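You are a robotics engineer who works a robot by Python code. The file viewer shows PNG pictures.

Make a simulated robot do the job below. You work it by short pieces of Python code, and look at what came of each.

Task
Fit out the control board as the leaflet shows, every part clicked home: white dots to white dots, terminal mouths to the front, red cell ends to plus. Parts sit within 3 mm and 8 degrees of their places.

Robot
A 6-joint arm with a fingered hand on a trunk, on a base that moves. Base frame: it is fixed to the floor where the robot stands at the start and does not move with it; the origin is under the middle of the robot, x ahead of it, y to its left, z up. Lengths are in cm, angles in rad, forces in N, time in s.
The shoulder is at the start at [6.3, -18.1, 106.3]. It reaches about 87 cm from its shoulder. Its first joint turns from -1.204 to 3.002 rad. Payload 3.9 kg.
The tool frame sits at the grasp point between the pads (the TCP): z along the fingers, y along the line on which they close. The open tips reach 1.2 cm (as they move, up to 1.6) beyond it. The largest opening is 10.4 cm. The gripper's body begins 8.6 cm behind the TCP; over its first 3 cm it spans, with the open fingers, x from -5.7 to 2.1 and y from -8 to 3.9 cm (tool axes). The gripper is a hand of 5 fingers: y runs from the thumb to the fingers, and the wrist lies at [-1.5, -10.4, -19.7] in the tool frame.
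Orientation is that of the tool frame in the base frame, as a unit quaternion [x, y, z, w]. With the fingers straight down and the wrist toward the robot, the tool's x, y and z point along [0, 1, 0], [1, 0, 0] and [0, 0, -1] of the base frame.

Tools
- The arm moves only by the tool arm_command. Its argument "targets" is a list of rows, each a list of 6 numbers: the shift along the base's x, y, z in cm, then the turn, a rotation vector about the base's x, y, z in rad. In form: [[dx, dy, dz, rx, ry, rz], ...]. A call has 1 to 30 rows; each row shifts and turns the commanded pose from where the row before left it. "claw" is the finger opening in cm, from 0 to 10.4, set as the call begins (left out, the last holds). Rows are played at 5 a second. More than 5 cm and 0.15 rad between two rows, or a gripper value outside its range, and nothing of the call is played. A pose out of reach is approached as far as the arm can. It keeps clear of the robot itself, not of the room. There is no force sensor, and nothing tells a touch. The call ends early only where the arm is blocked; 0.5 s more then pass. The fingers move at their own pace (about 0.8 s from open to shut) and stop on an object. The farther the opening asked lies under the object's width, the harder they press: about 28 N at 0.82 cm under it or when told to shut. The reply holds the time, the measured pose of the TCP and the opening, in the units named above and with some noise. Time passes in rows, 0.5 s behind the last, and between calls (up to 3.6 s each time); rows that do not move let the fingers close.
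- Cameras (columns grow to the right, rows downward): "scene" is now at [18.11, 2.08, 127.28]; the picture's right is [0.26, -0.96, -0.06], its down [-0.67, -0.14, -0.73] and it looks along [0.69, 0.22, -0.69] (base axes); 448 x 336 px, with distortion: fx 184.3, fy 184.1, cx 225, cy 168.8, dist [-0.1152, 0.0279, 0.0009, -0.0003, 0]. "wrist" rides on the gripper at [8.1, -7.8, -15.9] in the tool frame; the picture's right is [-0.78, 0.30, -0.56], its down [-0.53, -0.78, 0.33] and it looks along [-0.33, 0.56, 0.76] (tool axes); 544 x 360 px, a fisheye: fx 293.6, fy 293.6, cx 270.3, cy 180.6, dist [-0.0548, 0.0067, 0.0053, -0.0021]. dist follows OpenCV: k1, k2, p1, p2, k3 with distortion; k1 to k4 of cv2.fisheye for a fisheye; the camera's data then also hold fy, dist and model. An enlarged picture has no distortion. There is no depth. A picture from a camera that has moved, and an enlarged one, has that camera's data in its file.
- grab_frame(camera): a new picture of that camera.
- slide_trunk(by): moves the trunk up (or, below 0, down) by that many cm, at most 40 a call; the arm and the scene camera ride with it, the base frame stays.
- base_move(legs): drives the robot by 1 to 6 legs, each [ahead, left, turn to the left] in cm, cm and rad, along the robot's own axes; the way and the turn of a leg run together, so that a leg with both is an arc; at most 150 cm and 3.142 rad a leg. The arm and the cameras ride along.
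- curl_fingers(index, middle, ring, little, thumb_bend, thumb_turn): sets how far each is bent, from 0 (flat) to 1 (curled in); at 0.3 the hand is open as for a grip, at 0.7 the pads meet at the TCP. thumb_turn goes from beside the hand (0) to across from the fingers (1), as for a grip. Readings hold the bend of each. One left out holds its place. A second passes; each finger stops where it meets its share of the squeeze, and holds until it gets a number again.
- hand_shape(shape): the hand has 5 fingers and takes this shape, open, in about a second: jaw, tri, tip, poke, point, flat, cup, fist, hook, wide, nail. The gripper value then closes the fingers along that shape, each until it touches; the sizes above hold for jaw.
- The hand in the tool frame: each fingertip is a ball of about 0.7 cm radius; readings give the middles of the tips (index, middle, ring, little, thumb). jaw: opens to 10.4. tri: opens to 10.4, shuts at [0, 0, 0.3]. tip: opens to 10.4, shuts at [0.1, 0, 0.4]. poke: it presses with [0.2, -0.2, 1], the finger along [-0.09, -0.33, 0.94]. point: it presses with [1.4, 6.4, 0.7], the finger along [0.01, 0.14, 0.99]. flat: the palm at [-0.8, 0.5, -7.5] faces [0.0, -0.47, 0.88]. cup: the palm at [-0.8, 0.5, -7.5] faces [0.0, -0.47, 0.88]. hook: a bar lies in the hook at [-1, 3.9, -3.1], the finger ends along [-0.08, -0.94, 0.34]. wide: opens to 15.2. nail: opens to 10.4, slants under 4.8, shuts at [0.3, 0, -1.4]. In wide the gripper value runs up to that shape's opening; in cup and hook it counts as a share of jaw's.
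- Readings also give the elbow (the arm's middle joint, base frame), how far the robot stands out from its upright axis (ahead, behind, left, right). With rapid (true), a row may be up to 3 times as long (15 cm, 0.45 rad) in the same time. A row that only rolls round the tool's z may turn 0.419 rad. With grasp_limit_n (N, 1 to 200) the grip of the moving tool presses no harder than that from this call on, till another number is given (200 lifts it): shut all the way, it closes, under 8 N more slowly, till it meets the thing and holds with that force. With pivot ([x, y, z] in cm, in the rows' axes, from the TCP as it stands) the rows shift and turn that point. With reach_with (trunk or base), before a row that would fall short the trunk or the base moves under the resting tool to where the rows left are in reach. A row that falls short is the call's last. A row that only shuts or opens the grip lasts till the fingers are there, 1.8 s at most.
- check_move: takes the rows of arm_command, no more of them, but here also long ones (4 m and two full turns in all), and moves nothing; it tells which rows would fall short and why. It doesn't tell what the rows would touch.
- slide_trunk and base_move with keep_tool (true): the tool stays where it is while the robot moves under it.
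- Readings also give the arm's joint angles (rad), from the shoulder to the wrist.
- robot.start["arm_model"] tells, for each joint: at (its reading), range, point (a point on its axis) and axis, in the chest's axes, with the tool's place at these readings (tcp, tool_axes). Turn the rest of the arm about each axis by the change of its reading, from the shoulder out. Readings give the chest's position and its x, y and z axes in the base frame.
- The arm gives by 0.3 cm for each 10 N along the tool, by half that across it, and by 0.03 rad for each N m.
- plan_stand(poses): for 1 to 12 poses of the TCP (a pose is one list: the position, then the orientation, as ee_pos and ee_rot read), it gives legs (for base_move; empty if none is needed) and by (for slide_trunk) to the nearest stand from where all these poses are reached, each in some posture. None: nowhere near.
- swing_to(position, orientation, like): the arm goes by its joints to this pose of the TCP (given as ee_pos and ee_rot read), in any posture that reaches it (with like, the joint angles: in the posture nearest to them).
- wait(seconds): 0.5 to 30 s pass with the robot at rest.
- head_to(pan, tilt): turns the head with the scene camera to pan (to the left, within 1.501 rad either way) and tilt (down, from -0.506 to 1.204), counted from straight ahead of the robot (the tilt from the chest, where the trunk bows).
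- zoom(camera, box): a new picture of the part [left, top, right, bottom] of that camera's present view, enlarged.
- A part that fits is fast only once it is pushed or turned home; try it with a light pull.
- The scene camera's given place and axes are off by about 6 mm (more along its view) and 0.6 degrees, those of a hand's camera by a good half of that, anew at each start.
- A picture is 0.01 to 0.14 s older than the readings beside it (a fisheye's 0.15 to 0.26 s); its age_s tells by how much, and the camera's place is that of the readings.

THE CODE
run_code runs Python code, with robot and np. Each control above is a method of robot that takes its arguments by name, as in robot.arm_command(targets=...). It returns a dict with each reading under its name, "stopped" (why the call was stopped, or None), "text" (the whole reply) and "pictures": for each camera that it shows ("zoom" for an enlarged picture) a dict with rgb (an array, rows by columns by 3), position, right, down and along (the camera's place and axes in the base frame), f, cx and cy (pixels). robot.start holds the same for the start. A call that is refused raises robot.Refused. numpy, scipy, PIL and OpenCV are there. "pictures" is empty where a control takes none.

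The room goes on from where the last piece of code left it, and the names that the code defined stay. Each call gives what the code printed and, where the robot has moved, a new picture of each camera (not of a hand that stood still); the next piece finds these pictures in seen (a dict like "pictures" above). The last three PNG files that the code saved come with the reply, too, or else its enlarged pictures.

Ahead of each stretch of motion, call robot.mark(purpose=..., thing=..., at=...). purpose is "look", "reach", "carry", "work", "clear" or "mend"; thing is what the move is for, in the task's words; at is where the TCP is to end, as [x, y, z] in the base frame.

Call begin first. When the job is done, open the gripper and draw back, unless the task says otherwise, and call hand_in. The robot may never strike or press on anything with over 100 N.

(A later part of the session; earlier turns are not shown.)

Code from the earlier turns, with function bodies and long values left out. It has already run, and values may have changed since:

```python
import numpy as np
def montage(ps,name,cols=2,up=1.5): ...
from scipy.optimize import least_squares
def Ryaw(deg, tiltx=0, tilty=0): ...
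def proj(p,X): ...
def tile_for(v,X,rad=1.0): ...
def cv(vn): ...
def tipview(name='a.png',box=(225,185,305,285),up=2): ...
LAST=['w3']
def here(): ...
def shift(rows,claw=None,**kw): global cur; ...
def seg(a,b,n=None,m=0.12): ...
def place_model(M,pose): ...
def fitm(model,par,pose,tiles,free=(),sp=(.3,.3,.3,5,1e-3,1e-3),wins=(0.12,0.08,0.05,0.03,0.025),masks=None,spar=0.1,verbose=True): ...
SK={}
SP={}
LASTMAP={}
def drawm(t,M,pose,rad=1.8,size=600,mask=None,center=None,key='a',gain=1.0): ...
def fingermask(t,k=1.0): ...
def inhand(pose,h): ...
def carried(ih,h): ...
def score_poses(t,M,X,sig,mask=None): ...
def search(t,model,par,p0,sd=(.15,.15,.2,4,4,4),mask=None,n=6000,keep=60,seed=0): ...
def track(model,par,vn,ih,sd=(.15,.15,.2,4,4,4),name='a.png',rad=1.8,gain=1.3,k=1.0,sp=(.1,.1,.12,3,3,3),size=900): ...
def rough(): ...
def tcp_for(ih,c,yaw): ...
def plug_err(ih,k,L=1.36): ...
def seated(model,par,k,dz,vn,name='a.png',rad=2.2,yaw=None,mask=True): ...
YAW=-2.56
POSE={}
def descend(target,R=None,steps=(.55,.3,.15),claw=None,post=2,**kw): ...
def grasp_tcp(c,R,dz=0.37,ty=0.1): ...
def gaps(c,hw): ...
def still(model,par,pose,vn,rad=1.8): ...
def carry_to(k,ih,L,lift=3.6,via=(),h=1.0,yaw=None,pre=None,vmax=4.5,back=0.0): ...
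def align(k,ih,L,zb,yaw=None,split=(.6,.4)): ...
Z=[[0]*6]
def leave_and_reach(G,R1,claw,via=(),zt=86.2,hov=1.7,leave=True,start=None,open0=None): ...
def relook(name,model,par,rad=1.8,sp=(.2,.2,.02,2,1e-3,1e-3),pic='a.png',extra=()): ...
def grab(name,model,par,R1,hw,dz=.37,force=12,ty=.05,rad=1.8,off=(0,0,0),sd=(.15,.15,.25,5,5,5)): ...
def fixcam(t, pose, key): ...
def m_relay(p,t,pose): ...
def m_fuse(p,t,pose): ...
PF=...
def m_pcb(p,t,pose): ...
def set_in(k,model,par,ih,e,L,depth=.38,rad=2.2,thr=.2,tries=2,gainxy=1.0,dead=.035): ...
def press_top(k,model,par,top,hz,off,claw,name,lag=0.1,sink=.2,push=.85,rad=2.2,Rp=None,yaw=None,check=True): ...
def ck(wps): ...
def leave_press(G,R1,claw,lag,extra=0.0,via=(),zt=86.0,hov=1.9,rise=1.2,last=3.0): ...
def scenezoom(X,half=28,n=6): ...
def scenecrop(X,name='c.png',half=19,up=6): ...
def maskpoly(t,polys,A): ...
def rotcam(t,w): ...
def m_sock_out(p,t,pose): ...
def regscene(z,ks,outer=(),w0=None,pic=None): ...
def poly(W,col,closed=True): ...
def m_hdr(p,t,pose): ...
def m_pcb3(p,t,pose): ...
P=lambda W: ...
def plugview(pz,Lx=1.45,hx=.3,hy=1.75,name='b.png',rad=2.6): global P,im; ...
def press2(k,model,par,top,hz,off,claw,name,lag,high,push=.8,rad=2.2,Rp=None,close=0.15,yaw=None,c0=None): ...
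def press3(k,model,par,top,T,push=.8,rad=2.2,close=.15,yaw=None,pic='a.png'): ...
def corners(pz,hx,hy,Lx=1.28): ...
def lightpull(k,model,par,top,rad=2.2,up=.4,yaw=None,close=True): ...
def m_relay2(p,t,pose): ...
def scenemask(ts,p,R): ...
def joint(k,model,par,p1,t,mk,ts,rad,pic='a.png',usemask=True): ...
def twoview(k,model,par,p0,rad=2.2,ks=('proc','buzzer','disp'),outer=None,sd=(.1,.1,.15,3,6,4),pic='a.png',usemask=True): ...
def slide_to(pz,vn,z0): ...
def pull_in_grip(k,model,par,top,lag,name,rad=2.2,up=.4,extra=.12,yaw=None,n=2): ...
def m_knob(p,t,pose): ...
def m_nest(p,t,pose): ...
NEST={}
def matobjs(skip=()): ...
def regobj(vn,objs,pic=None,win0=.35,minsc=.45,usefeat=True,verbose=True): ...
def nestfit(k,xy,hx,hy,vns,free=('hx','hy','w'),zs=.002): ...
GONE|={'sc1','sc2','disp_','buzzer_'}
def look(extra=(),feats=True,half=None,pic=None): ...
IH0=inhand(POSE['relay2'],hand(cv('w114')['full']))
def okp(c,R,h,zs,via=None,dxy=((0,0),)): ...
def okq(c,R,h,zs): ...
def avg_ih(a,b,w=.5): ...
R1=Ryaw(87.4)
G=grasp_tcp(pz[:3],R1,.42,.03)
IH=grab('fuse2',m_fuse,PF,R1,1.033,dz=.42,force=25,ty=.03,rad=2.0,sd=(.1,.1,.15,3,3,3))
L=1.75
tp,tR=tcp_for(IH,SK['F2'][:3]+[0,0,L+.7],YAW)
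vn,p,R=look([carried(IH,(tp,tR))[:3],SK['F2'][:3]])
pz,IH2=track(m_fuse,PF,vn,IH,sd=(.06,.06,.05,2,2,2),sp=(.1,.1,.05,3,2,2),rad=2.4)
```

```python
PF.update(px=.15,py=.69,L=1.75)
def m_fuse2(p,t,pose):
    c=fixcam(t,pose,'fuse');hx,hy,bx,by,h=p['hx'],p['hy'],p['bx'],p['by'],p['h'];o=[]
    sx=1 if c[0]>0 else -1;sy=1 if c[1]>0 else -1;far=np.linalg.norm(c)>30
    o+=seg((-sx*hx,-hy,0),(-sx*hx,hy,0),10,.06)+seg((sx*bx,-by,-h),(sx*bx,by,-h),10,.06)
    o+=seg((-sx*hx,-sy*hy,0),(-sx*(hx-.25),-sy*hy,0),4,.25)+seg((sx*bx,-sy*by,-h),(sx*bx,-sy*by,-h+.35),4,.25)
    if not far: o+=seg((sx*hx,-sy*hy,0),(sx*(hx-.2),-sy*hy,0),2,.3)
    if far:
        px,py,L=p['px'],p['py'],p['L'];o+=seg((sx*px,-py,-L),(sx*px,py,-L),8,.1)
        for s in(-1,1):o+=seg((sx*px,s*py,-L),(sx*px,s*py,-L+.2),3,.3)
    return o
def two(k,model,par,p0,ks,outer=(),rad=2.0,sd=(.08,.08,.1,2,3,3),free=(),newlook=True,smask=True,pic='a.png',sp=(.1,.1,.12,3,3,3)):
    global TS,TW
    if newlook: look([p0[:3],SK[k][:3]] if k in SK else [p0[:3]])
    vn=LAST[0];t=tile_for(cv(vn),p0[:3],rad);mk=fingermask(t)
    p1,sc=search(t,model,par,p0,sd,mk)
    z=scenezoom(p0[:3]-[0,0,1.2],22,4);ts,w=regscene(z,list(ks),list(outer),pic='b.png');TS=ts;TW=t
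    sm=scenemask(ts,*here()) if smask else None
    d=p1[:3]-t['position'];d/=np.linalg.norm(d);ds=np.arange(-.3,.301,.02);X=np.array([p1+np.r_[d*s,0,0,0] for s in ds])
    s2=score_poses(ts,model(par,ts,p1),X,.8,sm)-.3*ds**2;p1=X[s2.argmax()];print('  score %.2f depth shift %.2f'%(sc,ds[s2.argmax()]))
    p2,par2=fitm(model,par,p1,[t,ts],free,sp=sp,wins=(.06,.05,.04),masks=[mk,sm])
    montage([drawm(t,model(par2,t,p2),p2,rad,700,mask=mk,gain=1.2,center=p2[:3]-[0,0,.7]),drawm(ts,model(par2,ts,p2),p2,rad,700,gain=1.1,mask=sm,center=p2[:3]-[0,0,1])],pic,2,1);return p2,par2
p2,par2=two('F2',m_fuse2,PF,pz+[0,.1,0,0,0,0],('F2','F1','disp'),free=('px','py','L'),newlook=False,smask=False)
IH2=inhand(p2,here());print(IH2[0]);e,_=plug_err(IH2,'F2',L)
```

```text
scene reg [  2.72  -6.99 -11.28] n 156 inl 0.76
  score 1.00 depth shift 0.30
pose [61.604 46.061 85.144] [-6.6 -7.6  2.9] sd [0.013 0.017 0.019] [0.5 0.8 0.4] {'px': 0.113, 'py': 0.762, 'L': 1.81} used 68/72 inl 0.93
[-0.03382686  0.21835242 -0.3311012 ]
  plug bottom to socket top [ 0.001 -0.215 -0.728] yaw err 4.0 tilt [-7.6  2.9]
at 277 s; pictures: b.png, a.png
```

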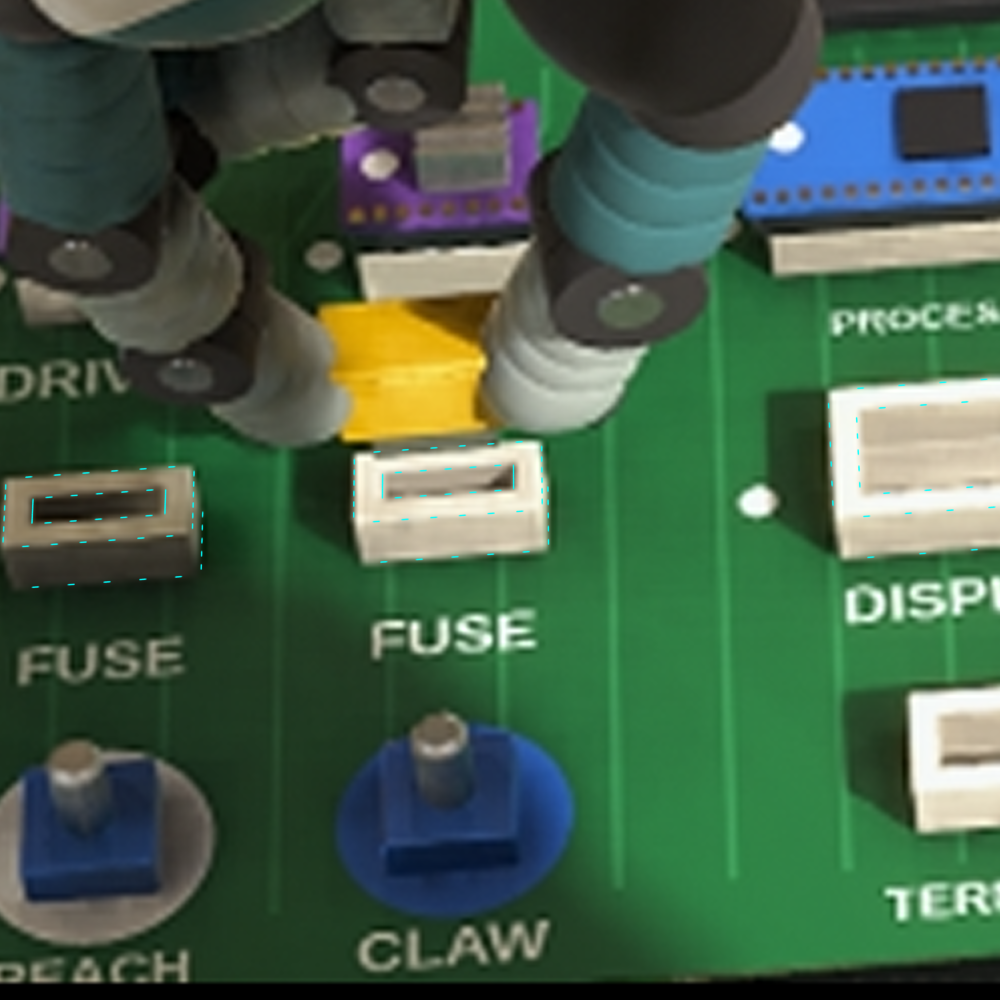

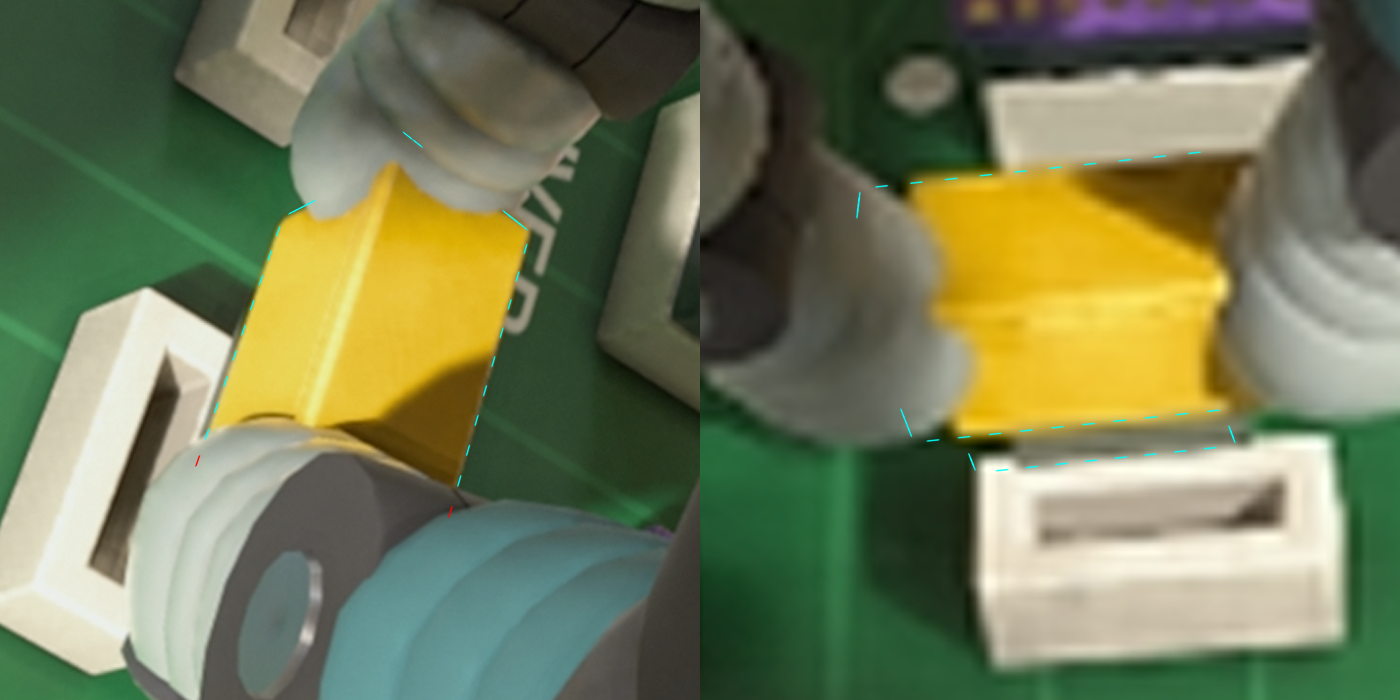

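```python
def seed2(pairs,pose0,sp=(.4,.4,.4,8,8,8)):
    def res(x):
        o=[]
        for key,a,b,s in pairs:
            t,A=LASTMAP[key];o+=list((proj(t,place_model(np.array([np.r_[a,1,0,0]],float),x)[0])[0]@A[:,:2].T+A[:,2]-b)/s)
        return np.r_[o,(x-pose0)/sp]
    s=least_squares(res,pose0);print('seed',s.x.round(2),'res',s.fun[:-6].round(1));return s.x
def show2(model,par,p2,rad=2.0,pic='a.png',c=None):
    c=p2[:3] if c is None else c
    montage([drawm(TW,model(par,TW,p2),p2,rad,700,gain=1.2,center=c-[0,0,.7],key='w'),drawm(TS,model(par,TS,p2),p2,rad,700,gain=1.1,center=c-[0,0,1],key='s')],pic,2,1)
show2(m_fuse2,PF,p2)
hx,hy,bx,by,h=[PF[k] for k in('hx','hy','bx','by','h')]
p3=seed2([('w',(hx,hy,0),(529,229),3),('w',(-bx,by,-h),(280,219),3),('s',(hx,hy,0),(208,180),4),('s',(-bx,by,-h),(257,436),4),('s',(-.15,.69,-1.75),(318,466),5),('s',(-.15,-.69,-1.75),(548,444),5)],pz)
def m_fuse2(p,t,pose):
    c=fixcam(t,pose,'fuse');hx,hy,bx,by,h=p['hx'],p['hy'],p['bx'],p['by'],p['h'];o=[]
    sx=1 if c[0]>0 else -1;sy=1 if c[1]>0 else -1;far=np.linalg.norm(c)>30
    o+=seg((-sx*hx,-hy,0),(-sx*hx,hy,0),10,.06)+seg((sx*bx,-by,-h),(sx*bx,by,-h),10,.06)
    o+=seg((-sx*hx,-sy*hy,0),(-sx*(hx-.22),-sy*hy,0),4,.3)+seg((sx*bx,-sy*by,-h),(sx*bx,-sy*by,-h+.28),4,.3)
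    if far:
        px,py,L=p['px'],p['py'],p['L'];o+=seg((sx*px,-py,-L),(sx*px,py,-L),8,.1)
        for s in(-1,1):o+=seg((sx*px,s*py,-L),(sx*px,s*py,-L+.2),3,.3)
    return o
p4,par4=fitm(m_fuse2,PF,p3,[TW,TS],('L','py'),sp=(.05,.05,.05,2,2,2),wins=(.05,.04),masks=[fingermask(TW),None]);show2(m_fuse2,par4,p4)
IH2=inhand(p4,here());print(IH2[0]);e,_=plug_err(IH2,'F2',par4['L'])
```

```text
seed [61.32 45.75 85.5  -5.11 -4.11  1.27] res [-1.6  1.8 -2.4 -1.  -1.3 -1.1 -1.8 -1.2 -0.8 -1.7  1.2 -1.2]
pose [61.364 45.707 85.47 ] [-4.5 -2.4  1.2] sd [0.016 0.017 0.022] [0.6 0.8 0.6] {'L': 1.838, 'py': 0.756} used 59/70 inl 0.61
[ 0.17813029 -0.14007931 -0.67127072]
  plug bottom to socket top [ 0.19  -0.015 -0.951] yaw err 1.9 tilt [-2.4  1.2]
at 277 s; pictures: a.png
```

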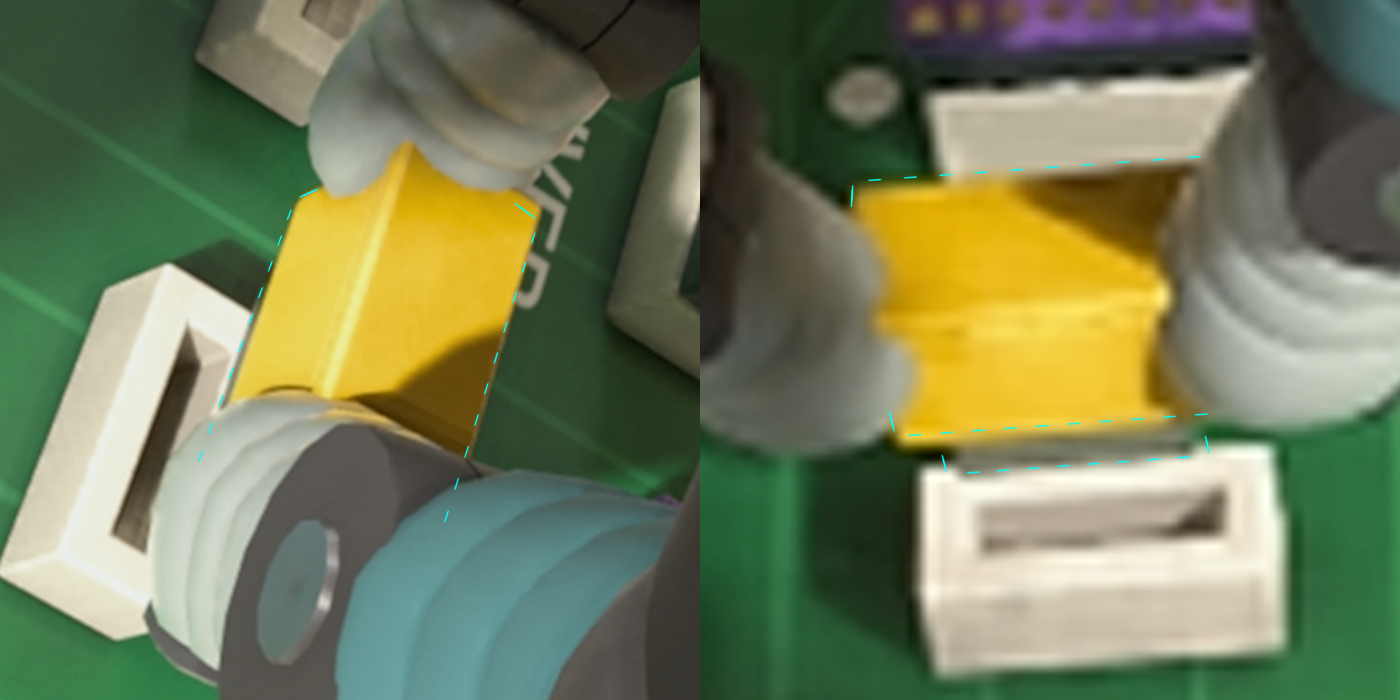

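```python
for s0 in ([61.56,45.85,85.22,-5,-5,2.2],[61.5,45.8,85.3,-4,-4,2]):
    p4,par4=fitm(m_fuse2,PF,np.array(s0),[TW,TS],('L','py'),sp=(.1,.1,.1,3,3,3),wins=(.07,.05,.04),masks=[fingermask(TW),None])
    e,_=plug_err(inhand(p4,here()),'F2',par4['L'])
show2(m_fuse2,par4,p4,1.6);print(TS['position'],TW['position'])
```

```text
pose [61.571 45.834 85.186] [-1.9 -0.1  2.4] sd [0.016 0.019 0.02 ] [0.6 0.8 0.6] {'L': 1.77, 'py': 0.743} used 56/70 inl 0.96
  plug bottom to socket top [ 0.018 -0.216 -0.734] yaw err -0.7 tilt [-0.1  2.4]
pose [61.559 45.854 85.236] [-4.9 -3.9  5.8] sd [0.019 0.021 0.022] [0.7 0.9 0.8] {'L': 1.704, 'py': 0.677} used 59/70 inl 0.88
  plug bottom to socket top [ 0.13  -0.124 -0.862] yaw err 2.3 tilt [-3.9  5.8]
[ 10.2   41.26 146.72] [ 52.59411276  38.14405998 100.27608544]
at 277 s; pictures: a.png
```

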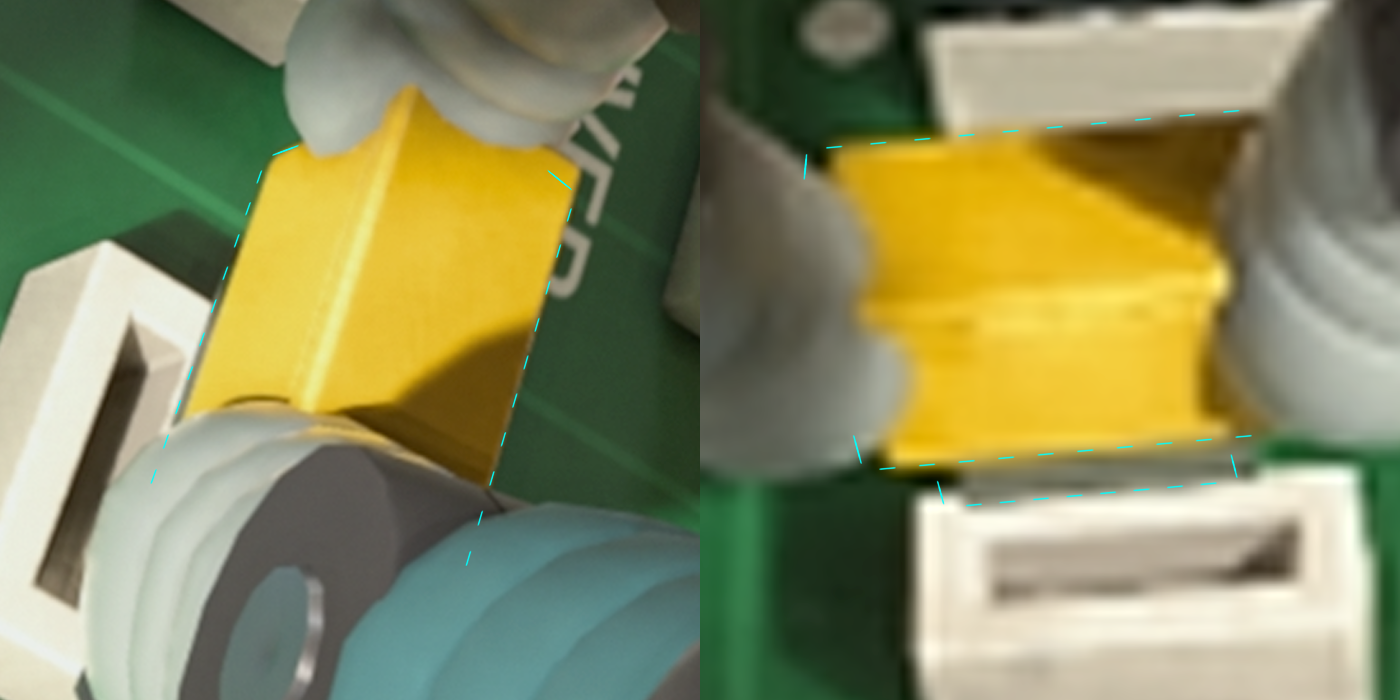

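```python
pz=np.array([61.55,45.76,85.22,-2.4,-.8,2.2]);IH=inhand(pz,here());print(IH[0]);L=1.76
robot.mark(purpose='carry',thing='first fuse',at=tcp_for(IH,SK['F2'][:3]+[0,0,L+.2],YAW)[0].tolist())
shift(align('F2',IH,L,.22)+Z*2)
vn,p,R=look([carried(IH,rough())[:3],SK['F2'][:3]]);pz=carried(IH,here());e,_=plug_err(IH,'F2',L)
TW=tile_for(cv(vn),pz[:3],2);z=scenezoom(pz[:3]-[0,0,1.5],20,8);TS,w=regscene(z,['F1','disp'],['F2'])
PF.update(py=.70,L=L);show2(m_fuse2,PF,pz,1.6)
```

```text
[ 0.00257617 -0.08358771 -0.41501126]
t 277.5 ee [61.28, 45.8, 84.33] [86.83 -3.36  1.4 ] w 1.29 tips [0.12, 1.24, 0.41] [0.04, -1.49, 0.15]
w132 n 13 rms 0.003 max 0.008 dv [-0.    0.22 -0.09] [-0.7 -0.1  1. ]
  map tcp [61.594 45.613 84.183] [87.18 -3.77  1.46]
  plug bottom to socket top [-0.038  0.114 -0.152] yaw err -0.2 tilt [-0.5  0.2]
scene reg [  2.79  -7.17 -11.26] n 120 inl 0.73
at 278 s; pictures: scene, wrist, a.png
```

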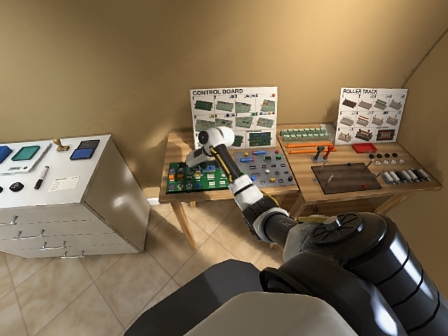

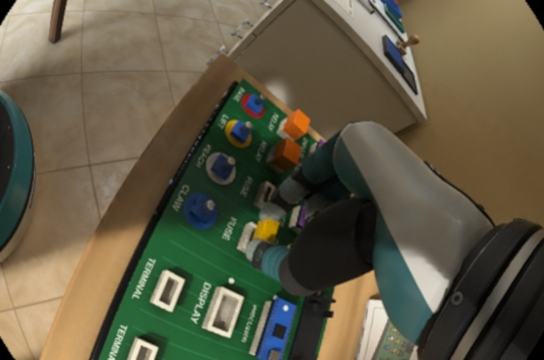

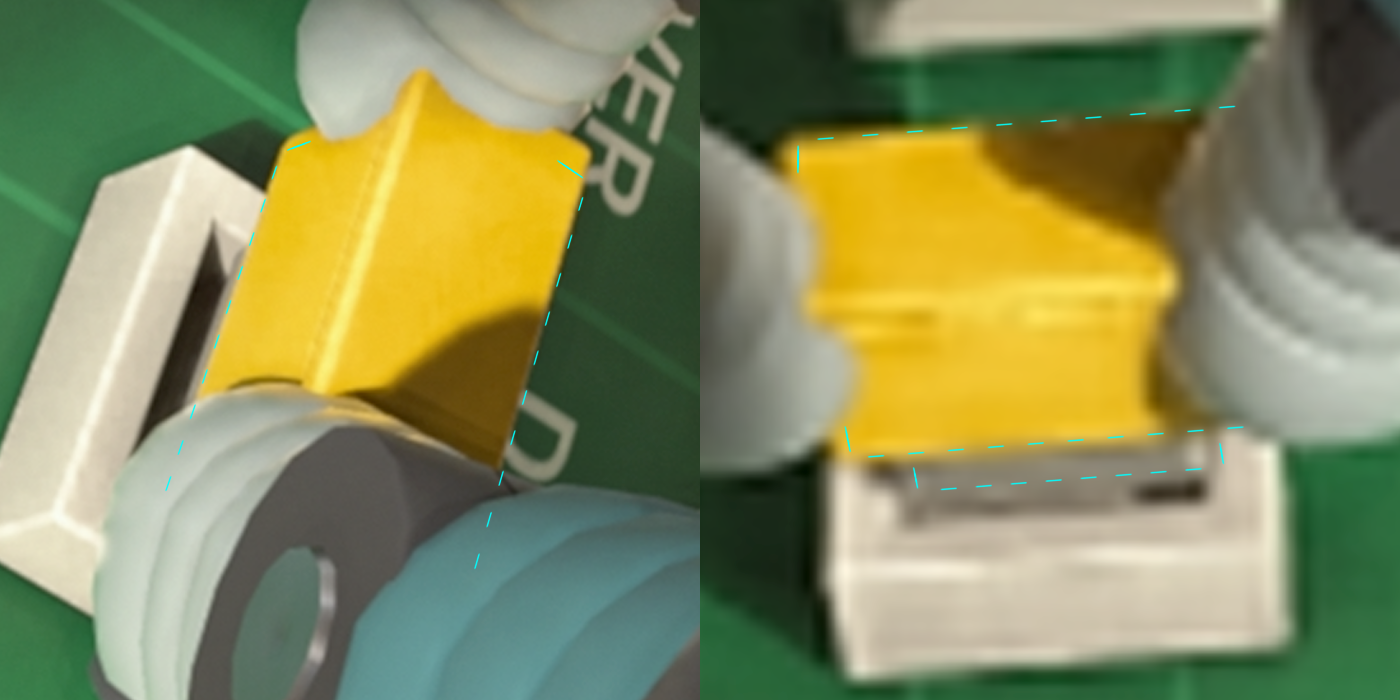

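```python
pz=pz+[0,.09,0,0,0,0];IH=inhand(pz,here());p,R=here()
robot.mark(purpose='work',thing='first fuse',at=(p-[0,0,.7]).tolist())
shift([[-.06,0,-.03],[0,0,-.2],[0,0,-.25]]+Z*2);zc=p[2]-.48
vn,p,R=look([carried(IH,rough())[:3],SK['F2'][:3]]);print('lag',p[2]-zc);pz=carried(IH,here());e,_=plug_err(IH,'F2',L)
TW=tile_for(cv(vn),pz[:3],2);z=scenezoom(pz[:3]-[0,0,1.5],20,8);TS,w=regscene(z,['F1','disp'],['F2'],w0=w)
show2(m_fuse2,PF,pz,1.6)
```

```text
t 278.6 ee [61.33, 45.88, 83.92] [86.83 -3.37  1.51] w 1.3 tips [0.11, 1.19, 0.37] [0.09, -1.43, 0.24]
w133 n 13 rms 0.003 max 0.008 dv [-0.06  0.12 -0.15] [-1.5 -2.8 -0.8]
  map tcp [61.509 45.626 83.884] [87.15 -3.83  1.5 ]
lag 0.18079395615549743
  plug bottom to socket top [0.045 0.009 0.148] yaw err -0.1 tilt [-0.5  0.2]
scene reg [  2.82  -6.91 -11.41] n 118 inl 0.78
at 279 s; pictures: scene, wrist, a.png
```

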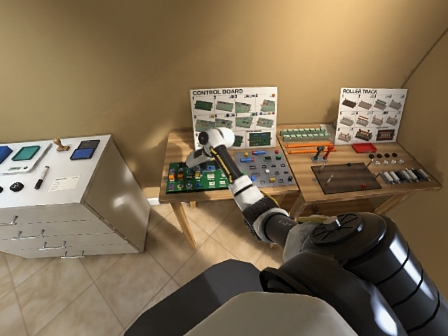

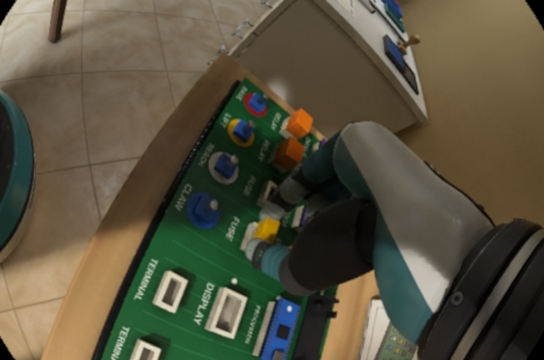

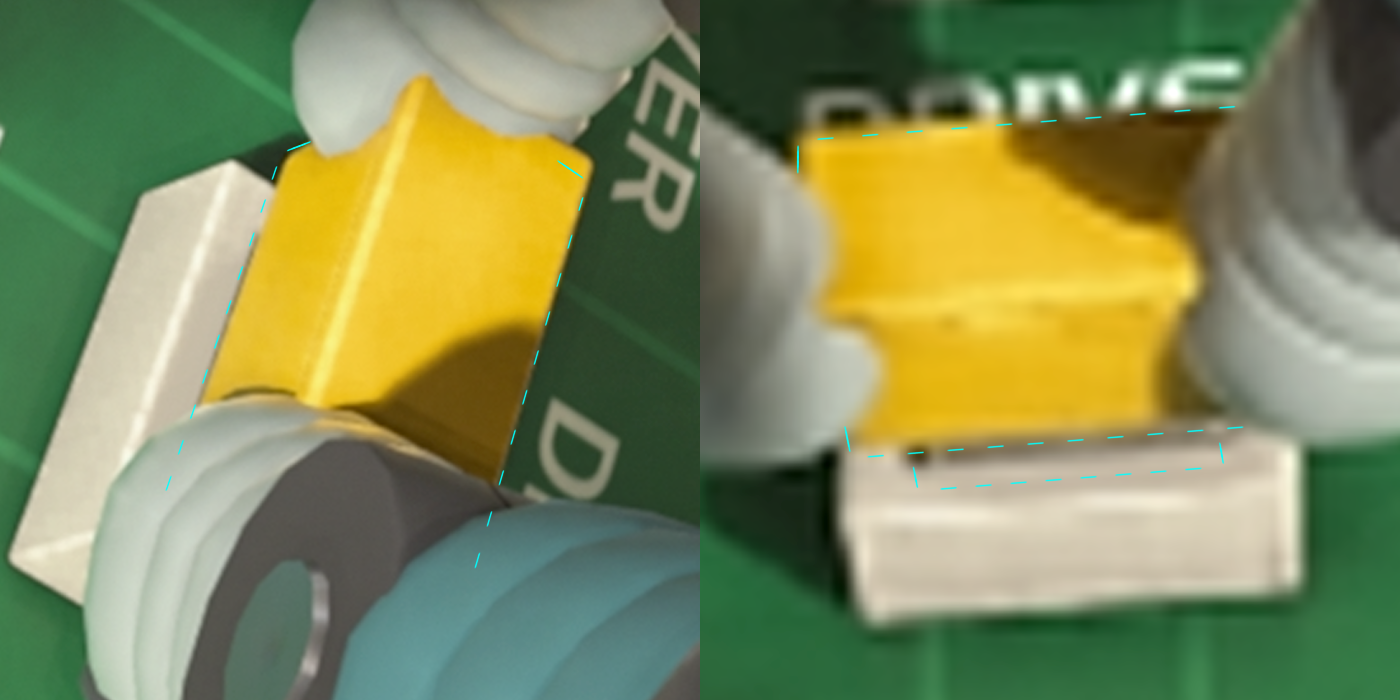

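```python
shift([[0,0,-.25],[0,0,-.3],[0,0,-.25]]+Z*2);zc-=.8
vn,p,R=look([carried(IH,rough())[:3],SK['F2'][:3]]);print('lag',p[2]-zc);pz=carried(IH,here());e,_=plug_err(IH,'F2',L)
TW=tile_for(cv(vn),pz[:3],2);z=scenezoom(pz[:3]-[0,0,1.5],20,8);TS,w=regscene(z,['F1','disp'],['F2'],w0=w)
ph=np.r_[SK['F2'][:2],SK['F2'][2]+1.16,YAW,0,0];show2(m_fuse,PF,ph,1.8)
pz=seated(m_fuse2,PF,'F2',1.25,vn,name=None)
```

```text
t 279.7 ee [61.19, 45.98, 83.72] [86.95 -3.59  1.51] w 1.3 tips [0.11, 1.19, 0.37] [0.09, -1.43, 0.24]
w134 n 13 rms 0.003 max 0.013 dv [-0.    0.23 -0.07] [ 1.2  0.  -0.2]
  map tcp [61.454 45.667 83.544] [87.16 -4.03  1.58]
lag 0.6405639897172364
  plug bottom to socket top [ 0.096 -0.033  0.488] yaw err -0.1 tilt [-0.4 -0. ]
scene reg [  3.01  -6.89 -11.6 ] n 116 inl 0.82
pose [61.515 45.616 83.946] [-2.9 -2.6  2.5] sd [0.005 0.005 0.012] [0.4 0.5 0.8] {} used 15/28 inl 0.87
  F2 top above socket 1.263  (score 0.76)
at 280 s; pictures: scene, wrist, a.png
```

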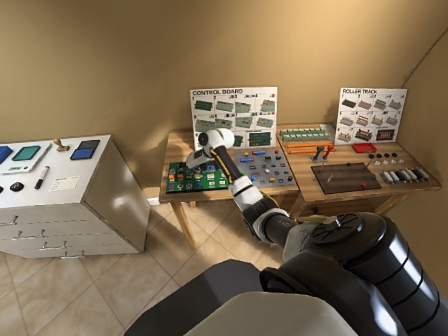

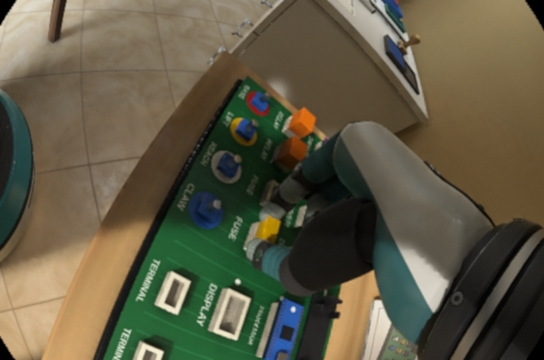

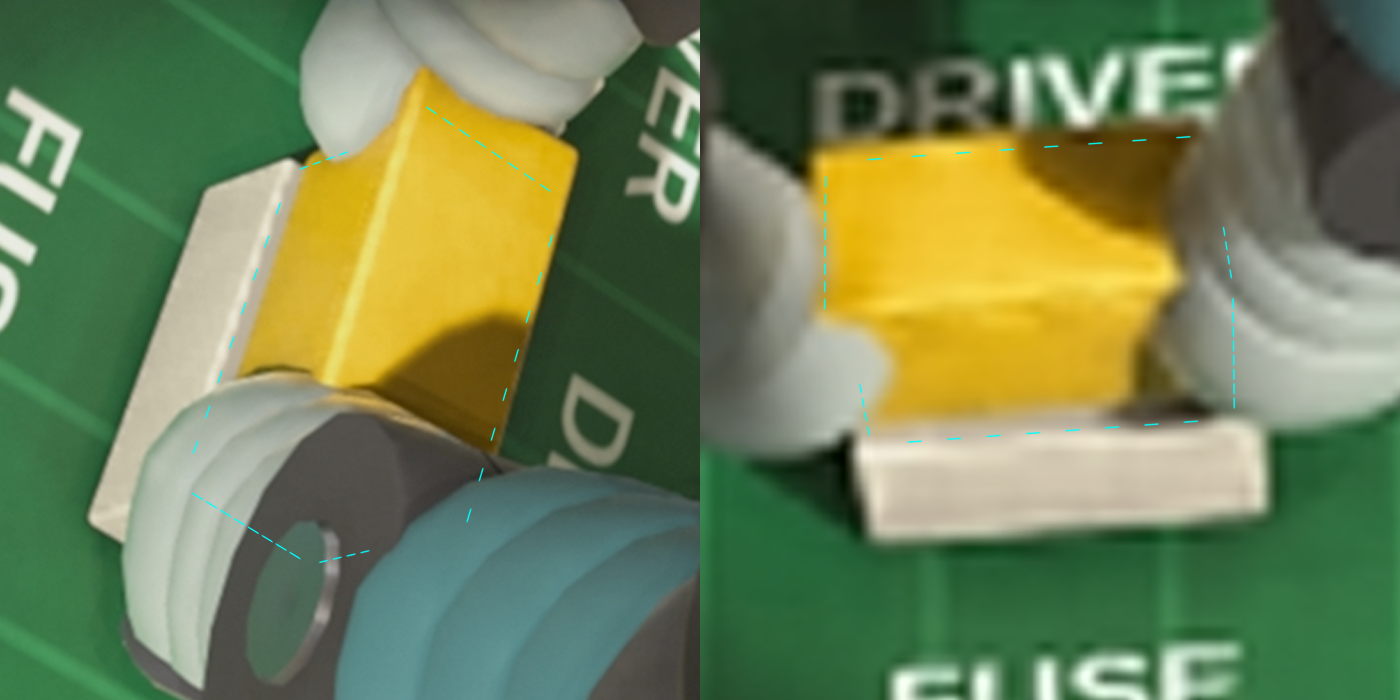

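```python
shift([[.05,-.06,-.15],[0,0,-.2]]+Z*2);zc-=.35
vn,p,R=look([carried(IH,rough())[:3],SK['F2'][:3]]);print('lag',p[2]-zc);pz=carried(IH,here());e,_=plug_err(IH,'F2',L)
TW=tile_for(cv(vn),pz[:3],2);z=scenezoom(pz[:3]-[0,0,1.5],20,8);TS,w=regscene(z,['F1','disp'],['F2'],w0=w)
show2(m_fuse,PF,ph,1.8)
pz=seated(m_fuse2,PF,'F2',1.2,vn,name=None)
```

```text
t 280.6 ee [61.42, 45.81, 83.33] [86.96 -3.72  1.85] w 1.36 tips [0.09, 1.22, 0.42] [0.12, -1.58, 0.2]
w135 n 13 rms 0.004 max 0.017 dv [-0.08  0.22 -0.04] [-1.2 -2.4 -1.6]
  map tcp [61.598 45.655 83.244] [87.19 -4.23  1.89]
lag 0.6907132608898081
  plug bottom to socket top [-0.053 -0.029  0.788] yaw err -0.2 tilt [-0.1 -0.2]
scene reg [  3.04  -6.94 -11.71] n 117 inl 0.77
pose [61.514 45.617 83.888] [-1.   1.4  0.5] sd [0.005 0.005 0.009] [0.3 0.5 0.4] {} used 22/28 inl 0.91
  F2 top above socket 1.205  (score 0.98)
at 281 s; pictures: scene, wrist, a.png
```

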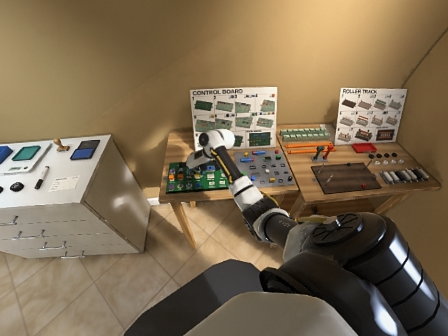

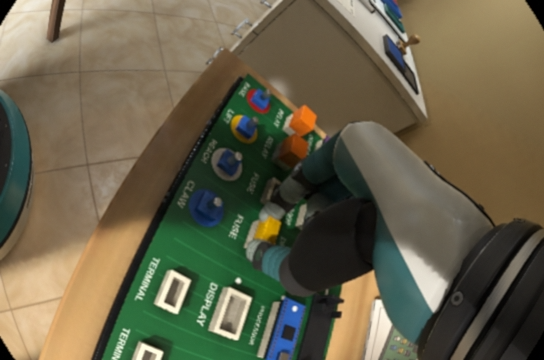

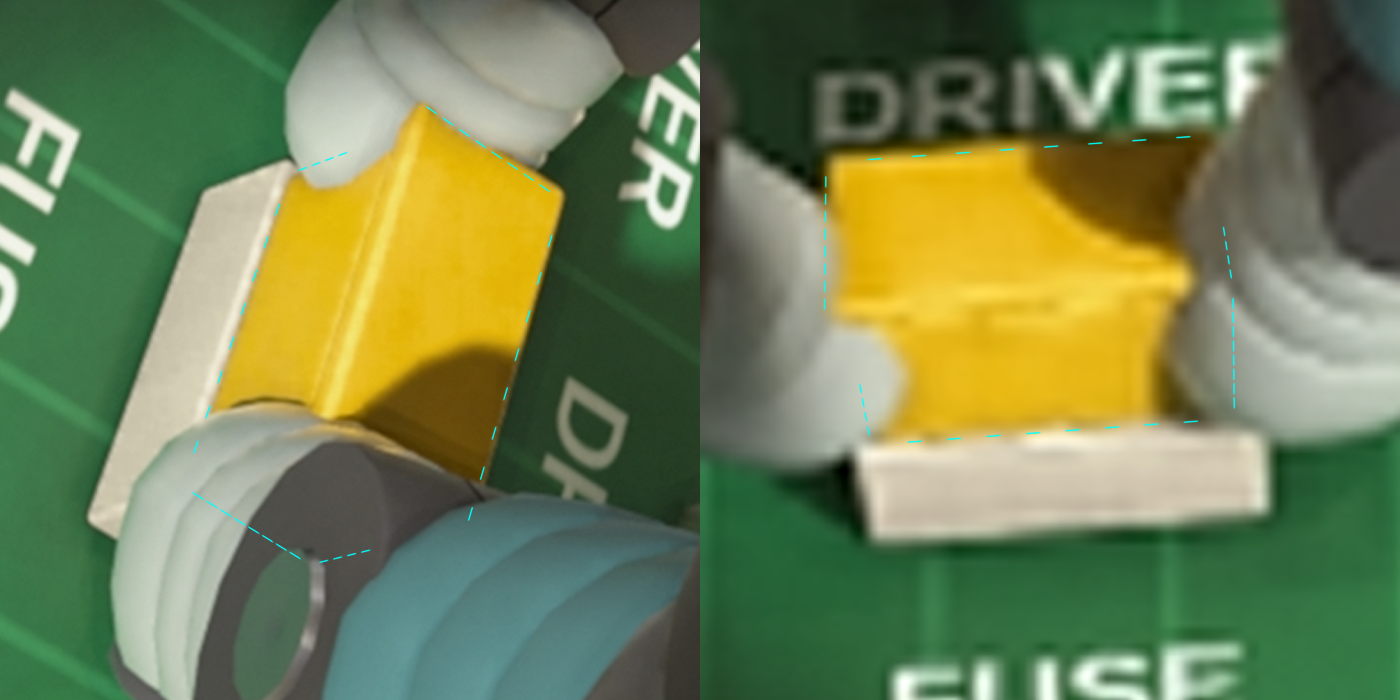

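```python
pz=pull_in_grip('F2',m_fuse2,PF,1.18,.69,'first fuse',extra=.12,up=.35)
vn=LAST[0];TW=tile_for(cv(vn),pz[:3],2);z=scenezoom(pz[:3]-[0,0,1.5],20,8);TS,w=regscene(z,['F1','disp'],['F2'],w0=w)
show2(m_fuse,PF,ph,1.8)
```

```text
t 281.5 ee [61.41, 45.8, 83.35] [86.96 -3.72  1.85] w 1.33 tips [0.09, 1.22, 0.42] [0.13, -1.42, 0.18]
t 283.4 ee [61.37, 45.85, 83.65] [86.95 -3.48  1.63] w 1.33 tips [0.01, 1.5, 0.53] [-0.07, -1.6, 0.28]
w136 n 13 rms 0.004 max 0.019 dv [-0.05  0.22  0.03] [-1.4 -0.6 -0.5]
  map tcp [61.532 45.55  83.512] [87.17 -3.85  1.67]
  hand rose 0.27
pose [61.514 45.616 83.927] [-3.9 -1.4  1.4] sd [0.005 0.005 0.01 ] [0.3 0.4 0.4] {} used 27/28 inl 0.78
  F2 top above socket 1.243  (score 1.28)
scene reg [  3.02  -6.99 -11.51] n 119 inl 0.78
at 283 s; pictures: scene, wrist, c.png, a.png
```

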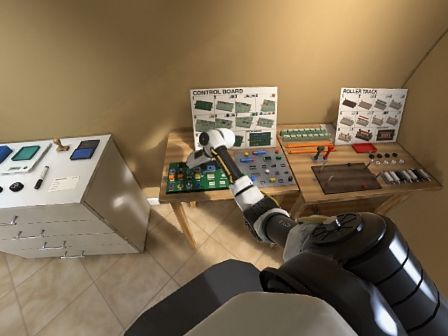

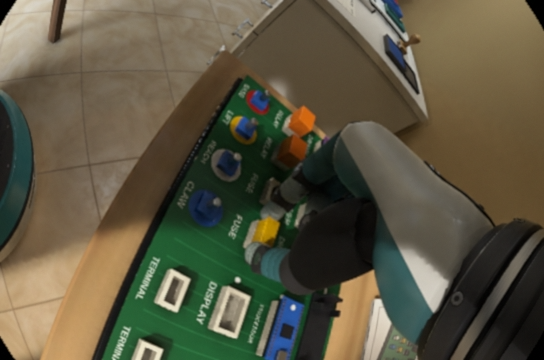

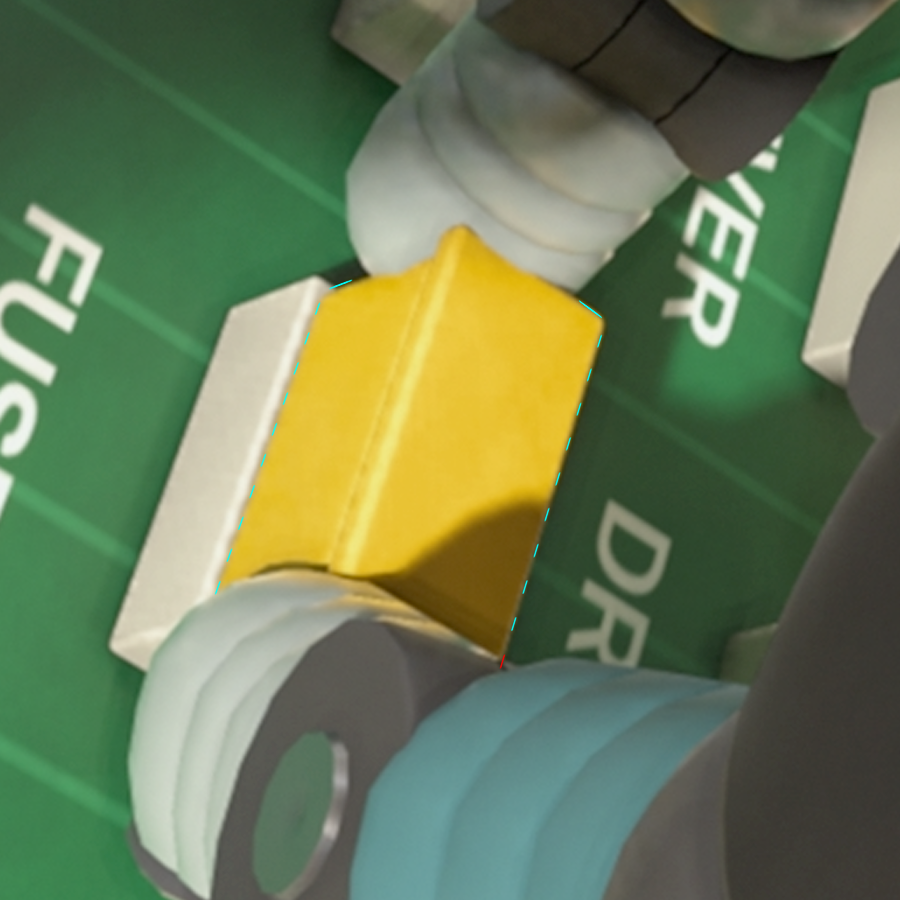

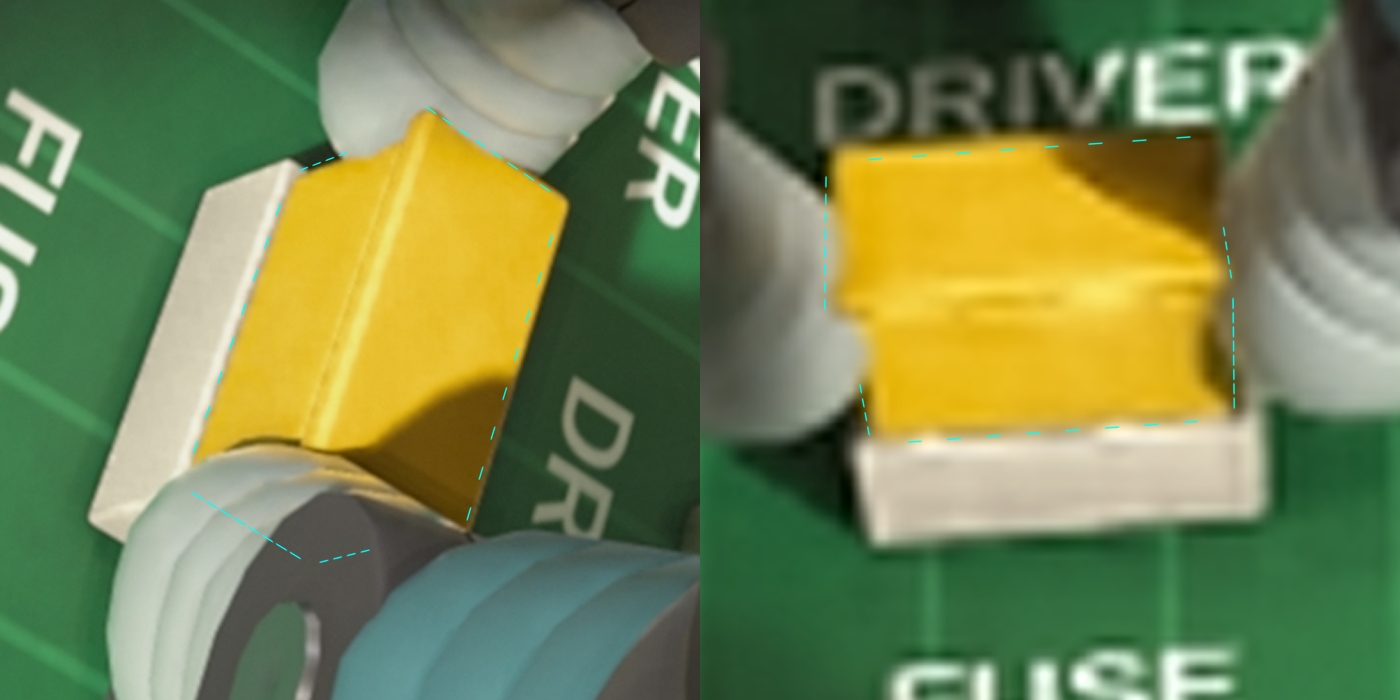

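```python
print(POSE['fuse1'])
R1=Ryaw(-2.6,0,-11);G=grasp_tcp(POSE['fuse1'][:3],R1,.32,.0);print(G)
robot.mark(purpose='reach',thing='second fuse',at=G.tolist())
leave_and_reach(G,R1,2.6,hov=1.7,zt=85.8)
SKIP={'fuse1'};pz=relook('fuse1',m_fuse,PF)
```

```text
[ 5.54616894e+01  1.32849836e+01  8.27993860e+01 -2.48125854e+00
  1.25362318e-03  1.47319790e-03]
[55.46032853 13.25501404 82.58708916]
t 288.5 ee [55.37, 13.54, 84.49] [ -3.05   0.44 -10.54] w 2.6 tips [-0.02, 2.06, 0.38] [0.08, -2.1, 0.38]
  q [-0.44  0.99  0.    1.97  0.21 -1.11  1.03]
w137 dv [ 0.08  0.14 -0.13] [-2.1  2.7 -0.6] term1 0.01 kwhite 0.01 kblue 0.01 kyellow 0.01 kred 0.01 nlong 0.01 nA 0.01 nDi 0.00 nR1 0.01 nC 0.01 | tcp [55.395 13.127 84.453] [ -2.85   0.3  -11.09]
pose [55.479 13.274 82.81 ] [-2.2  0.   0. ] sd [0.008 0.012 0.017] [0.3 0.  0. ] {} used 40/40 inl 0.85
  moved [ 0.02 -0.01  0.01  0.28] score 1.20
at 289 s; pictures: scene, wrist, a.png
```

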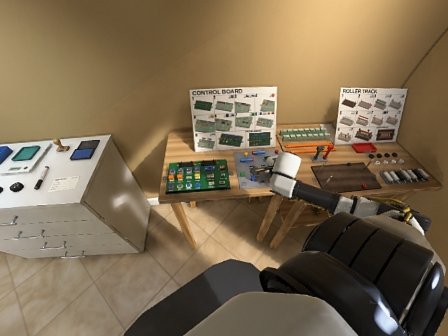

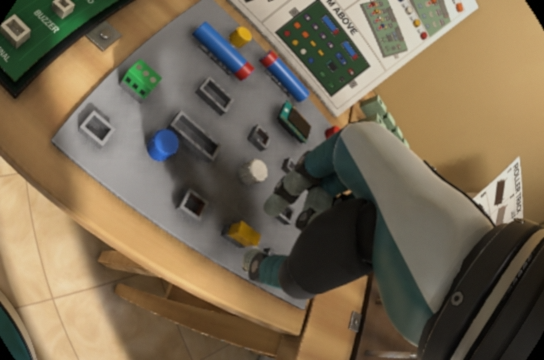

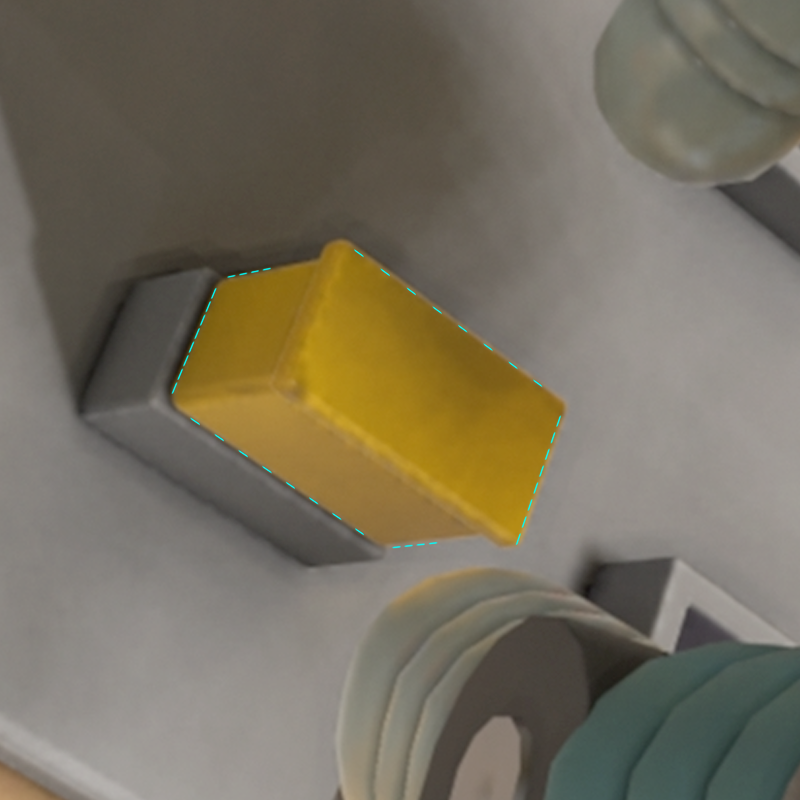

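```python
def grab(name,model,par,R1,hw,dz=.37,force=12,ty=.05,rad=1.8,off=(0,0,0),sd=(.15,.15,.25,5,5,5),claw=None,sp=(.1,.1,.12,3,3,3),m2=None):
    pose=POSE[name];G=grasp_tcp(pose[:3]+off,R1,dz,ty)
    descend(G,R1,(.3,.3,.25,.15),claw=claw)
    vn,p,R=look([pose[:3]]);gaps(pose[:3]-[0,0,dz],hw);print('  off',(p-G).round(2))
    if not still(model,par,pose,vn,rad): tipview('a.png',(205,170,315,290));raise RuntimeError('part moved')
    global IH0
    ih=IH0=inhand(pose,here());print('  in hand before',ih[0].round(3));shift(Z,claw=0,grasp_limit_n=force);GONE.add(name)
    vn,p,R=look([pose[:3]]);pz,ih=track(m2 or model,par,vn,ih,sd=sd,gain=1.5,rad=rad,sp=sp);return ih
G=grasp_tcp(pz[:3],R1,.32,.0);robot.mark(purpose='reach',thing='second fuse',at=G.tolist())
IH=grab('fuse1',m_fuse,PF,R1,.527,dz=.32,force=25,ty=.0,rad=2.0,sd=(.08,.08,.08,3,3,3),claw=1.9,sp=(.1,.1,.06,3,2,2))
```

```text
t 289.8 ee [55.56, 13.63, 82.57] [ -2.68   0.9  -10.53] w 1.83 tips [0.14, 1.7, 0.47] [-0.03, -1.74, 0.29]
w138 dv [0.2  0.04 0.08] [-1.6 -0.5 -1.1] term1 0.01 kwhite 0.01 kblue 0.01 kyellow 0.01 nlong 0.01 nA 0.01 nDi 0.00 nR1 0.01 nC 0.01 | tcp [55.585 13.253 82.596] [ -2.42   0.66 -10.93]
  part in tool [ 0.04 -0.11  0.1 ] gap index 0.58 thumb 0.36
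  off [ 0.11  0.01 -0.  ]
  still? score 0.92 best 1.06 shift [ 0.01  0.    0.   -0.35 -1.11  0.35]
  in hand before [-0.024 -0.108 -0.213]
t 291.1 ee [55.58, 13.62, 82.58] [ -2.7    0.74 -10.53] w 0.64 tips [0.17, 0.78, 0.32] [0.06, -1.03, 0.15]
w139 dv [0.13 0.03 0.09] [-2.3  0.6 -0.8] buzzer 0.01 term1 0.01 kwhite 0.01 kblue 0.01 kyellow 0.01 kred 0.01 nlong 0.01 nA 0.02 nDi 0.00 nR1 0.01 | tcp [55.589 13.273 82.561] [ -2.48   0.63 -11.  ]
  search [55.57 13.34 83.05 -0.82 -1.2   4.42] 0.702
pose [55.553 13.408 83.126] [-1.9 -1.5  7. ] sd [0.024 0.022 0.037] [0.7 0.9 0.8] {} used 23/40 inl 0.91
  in hand [ 0.023 -0.043 -0.58 ] moved [ 0.047  0.064 -0.367] [ 6.8 -1.8 -1.7]
at 291 s; pictures: scene, wrist, a.png
```

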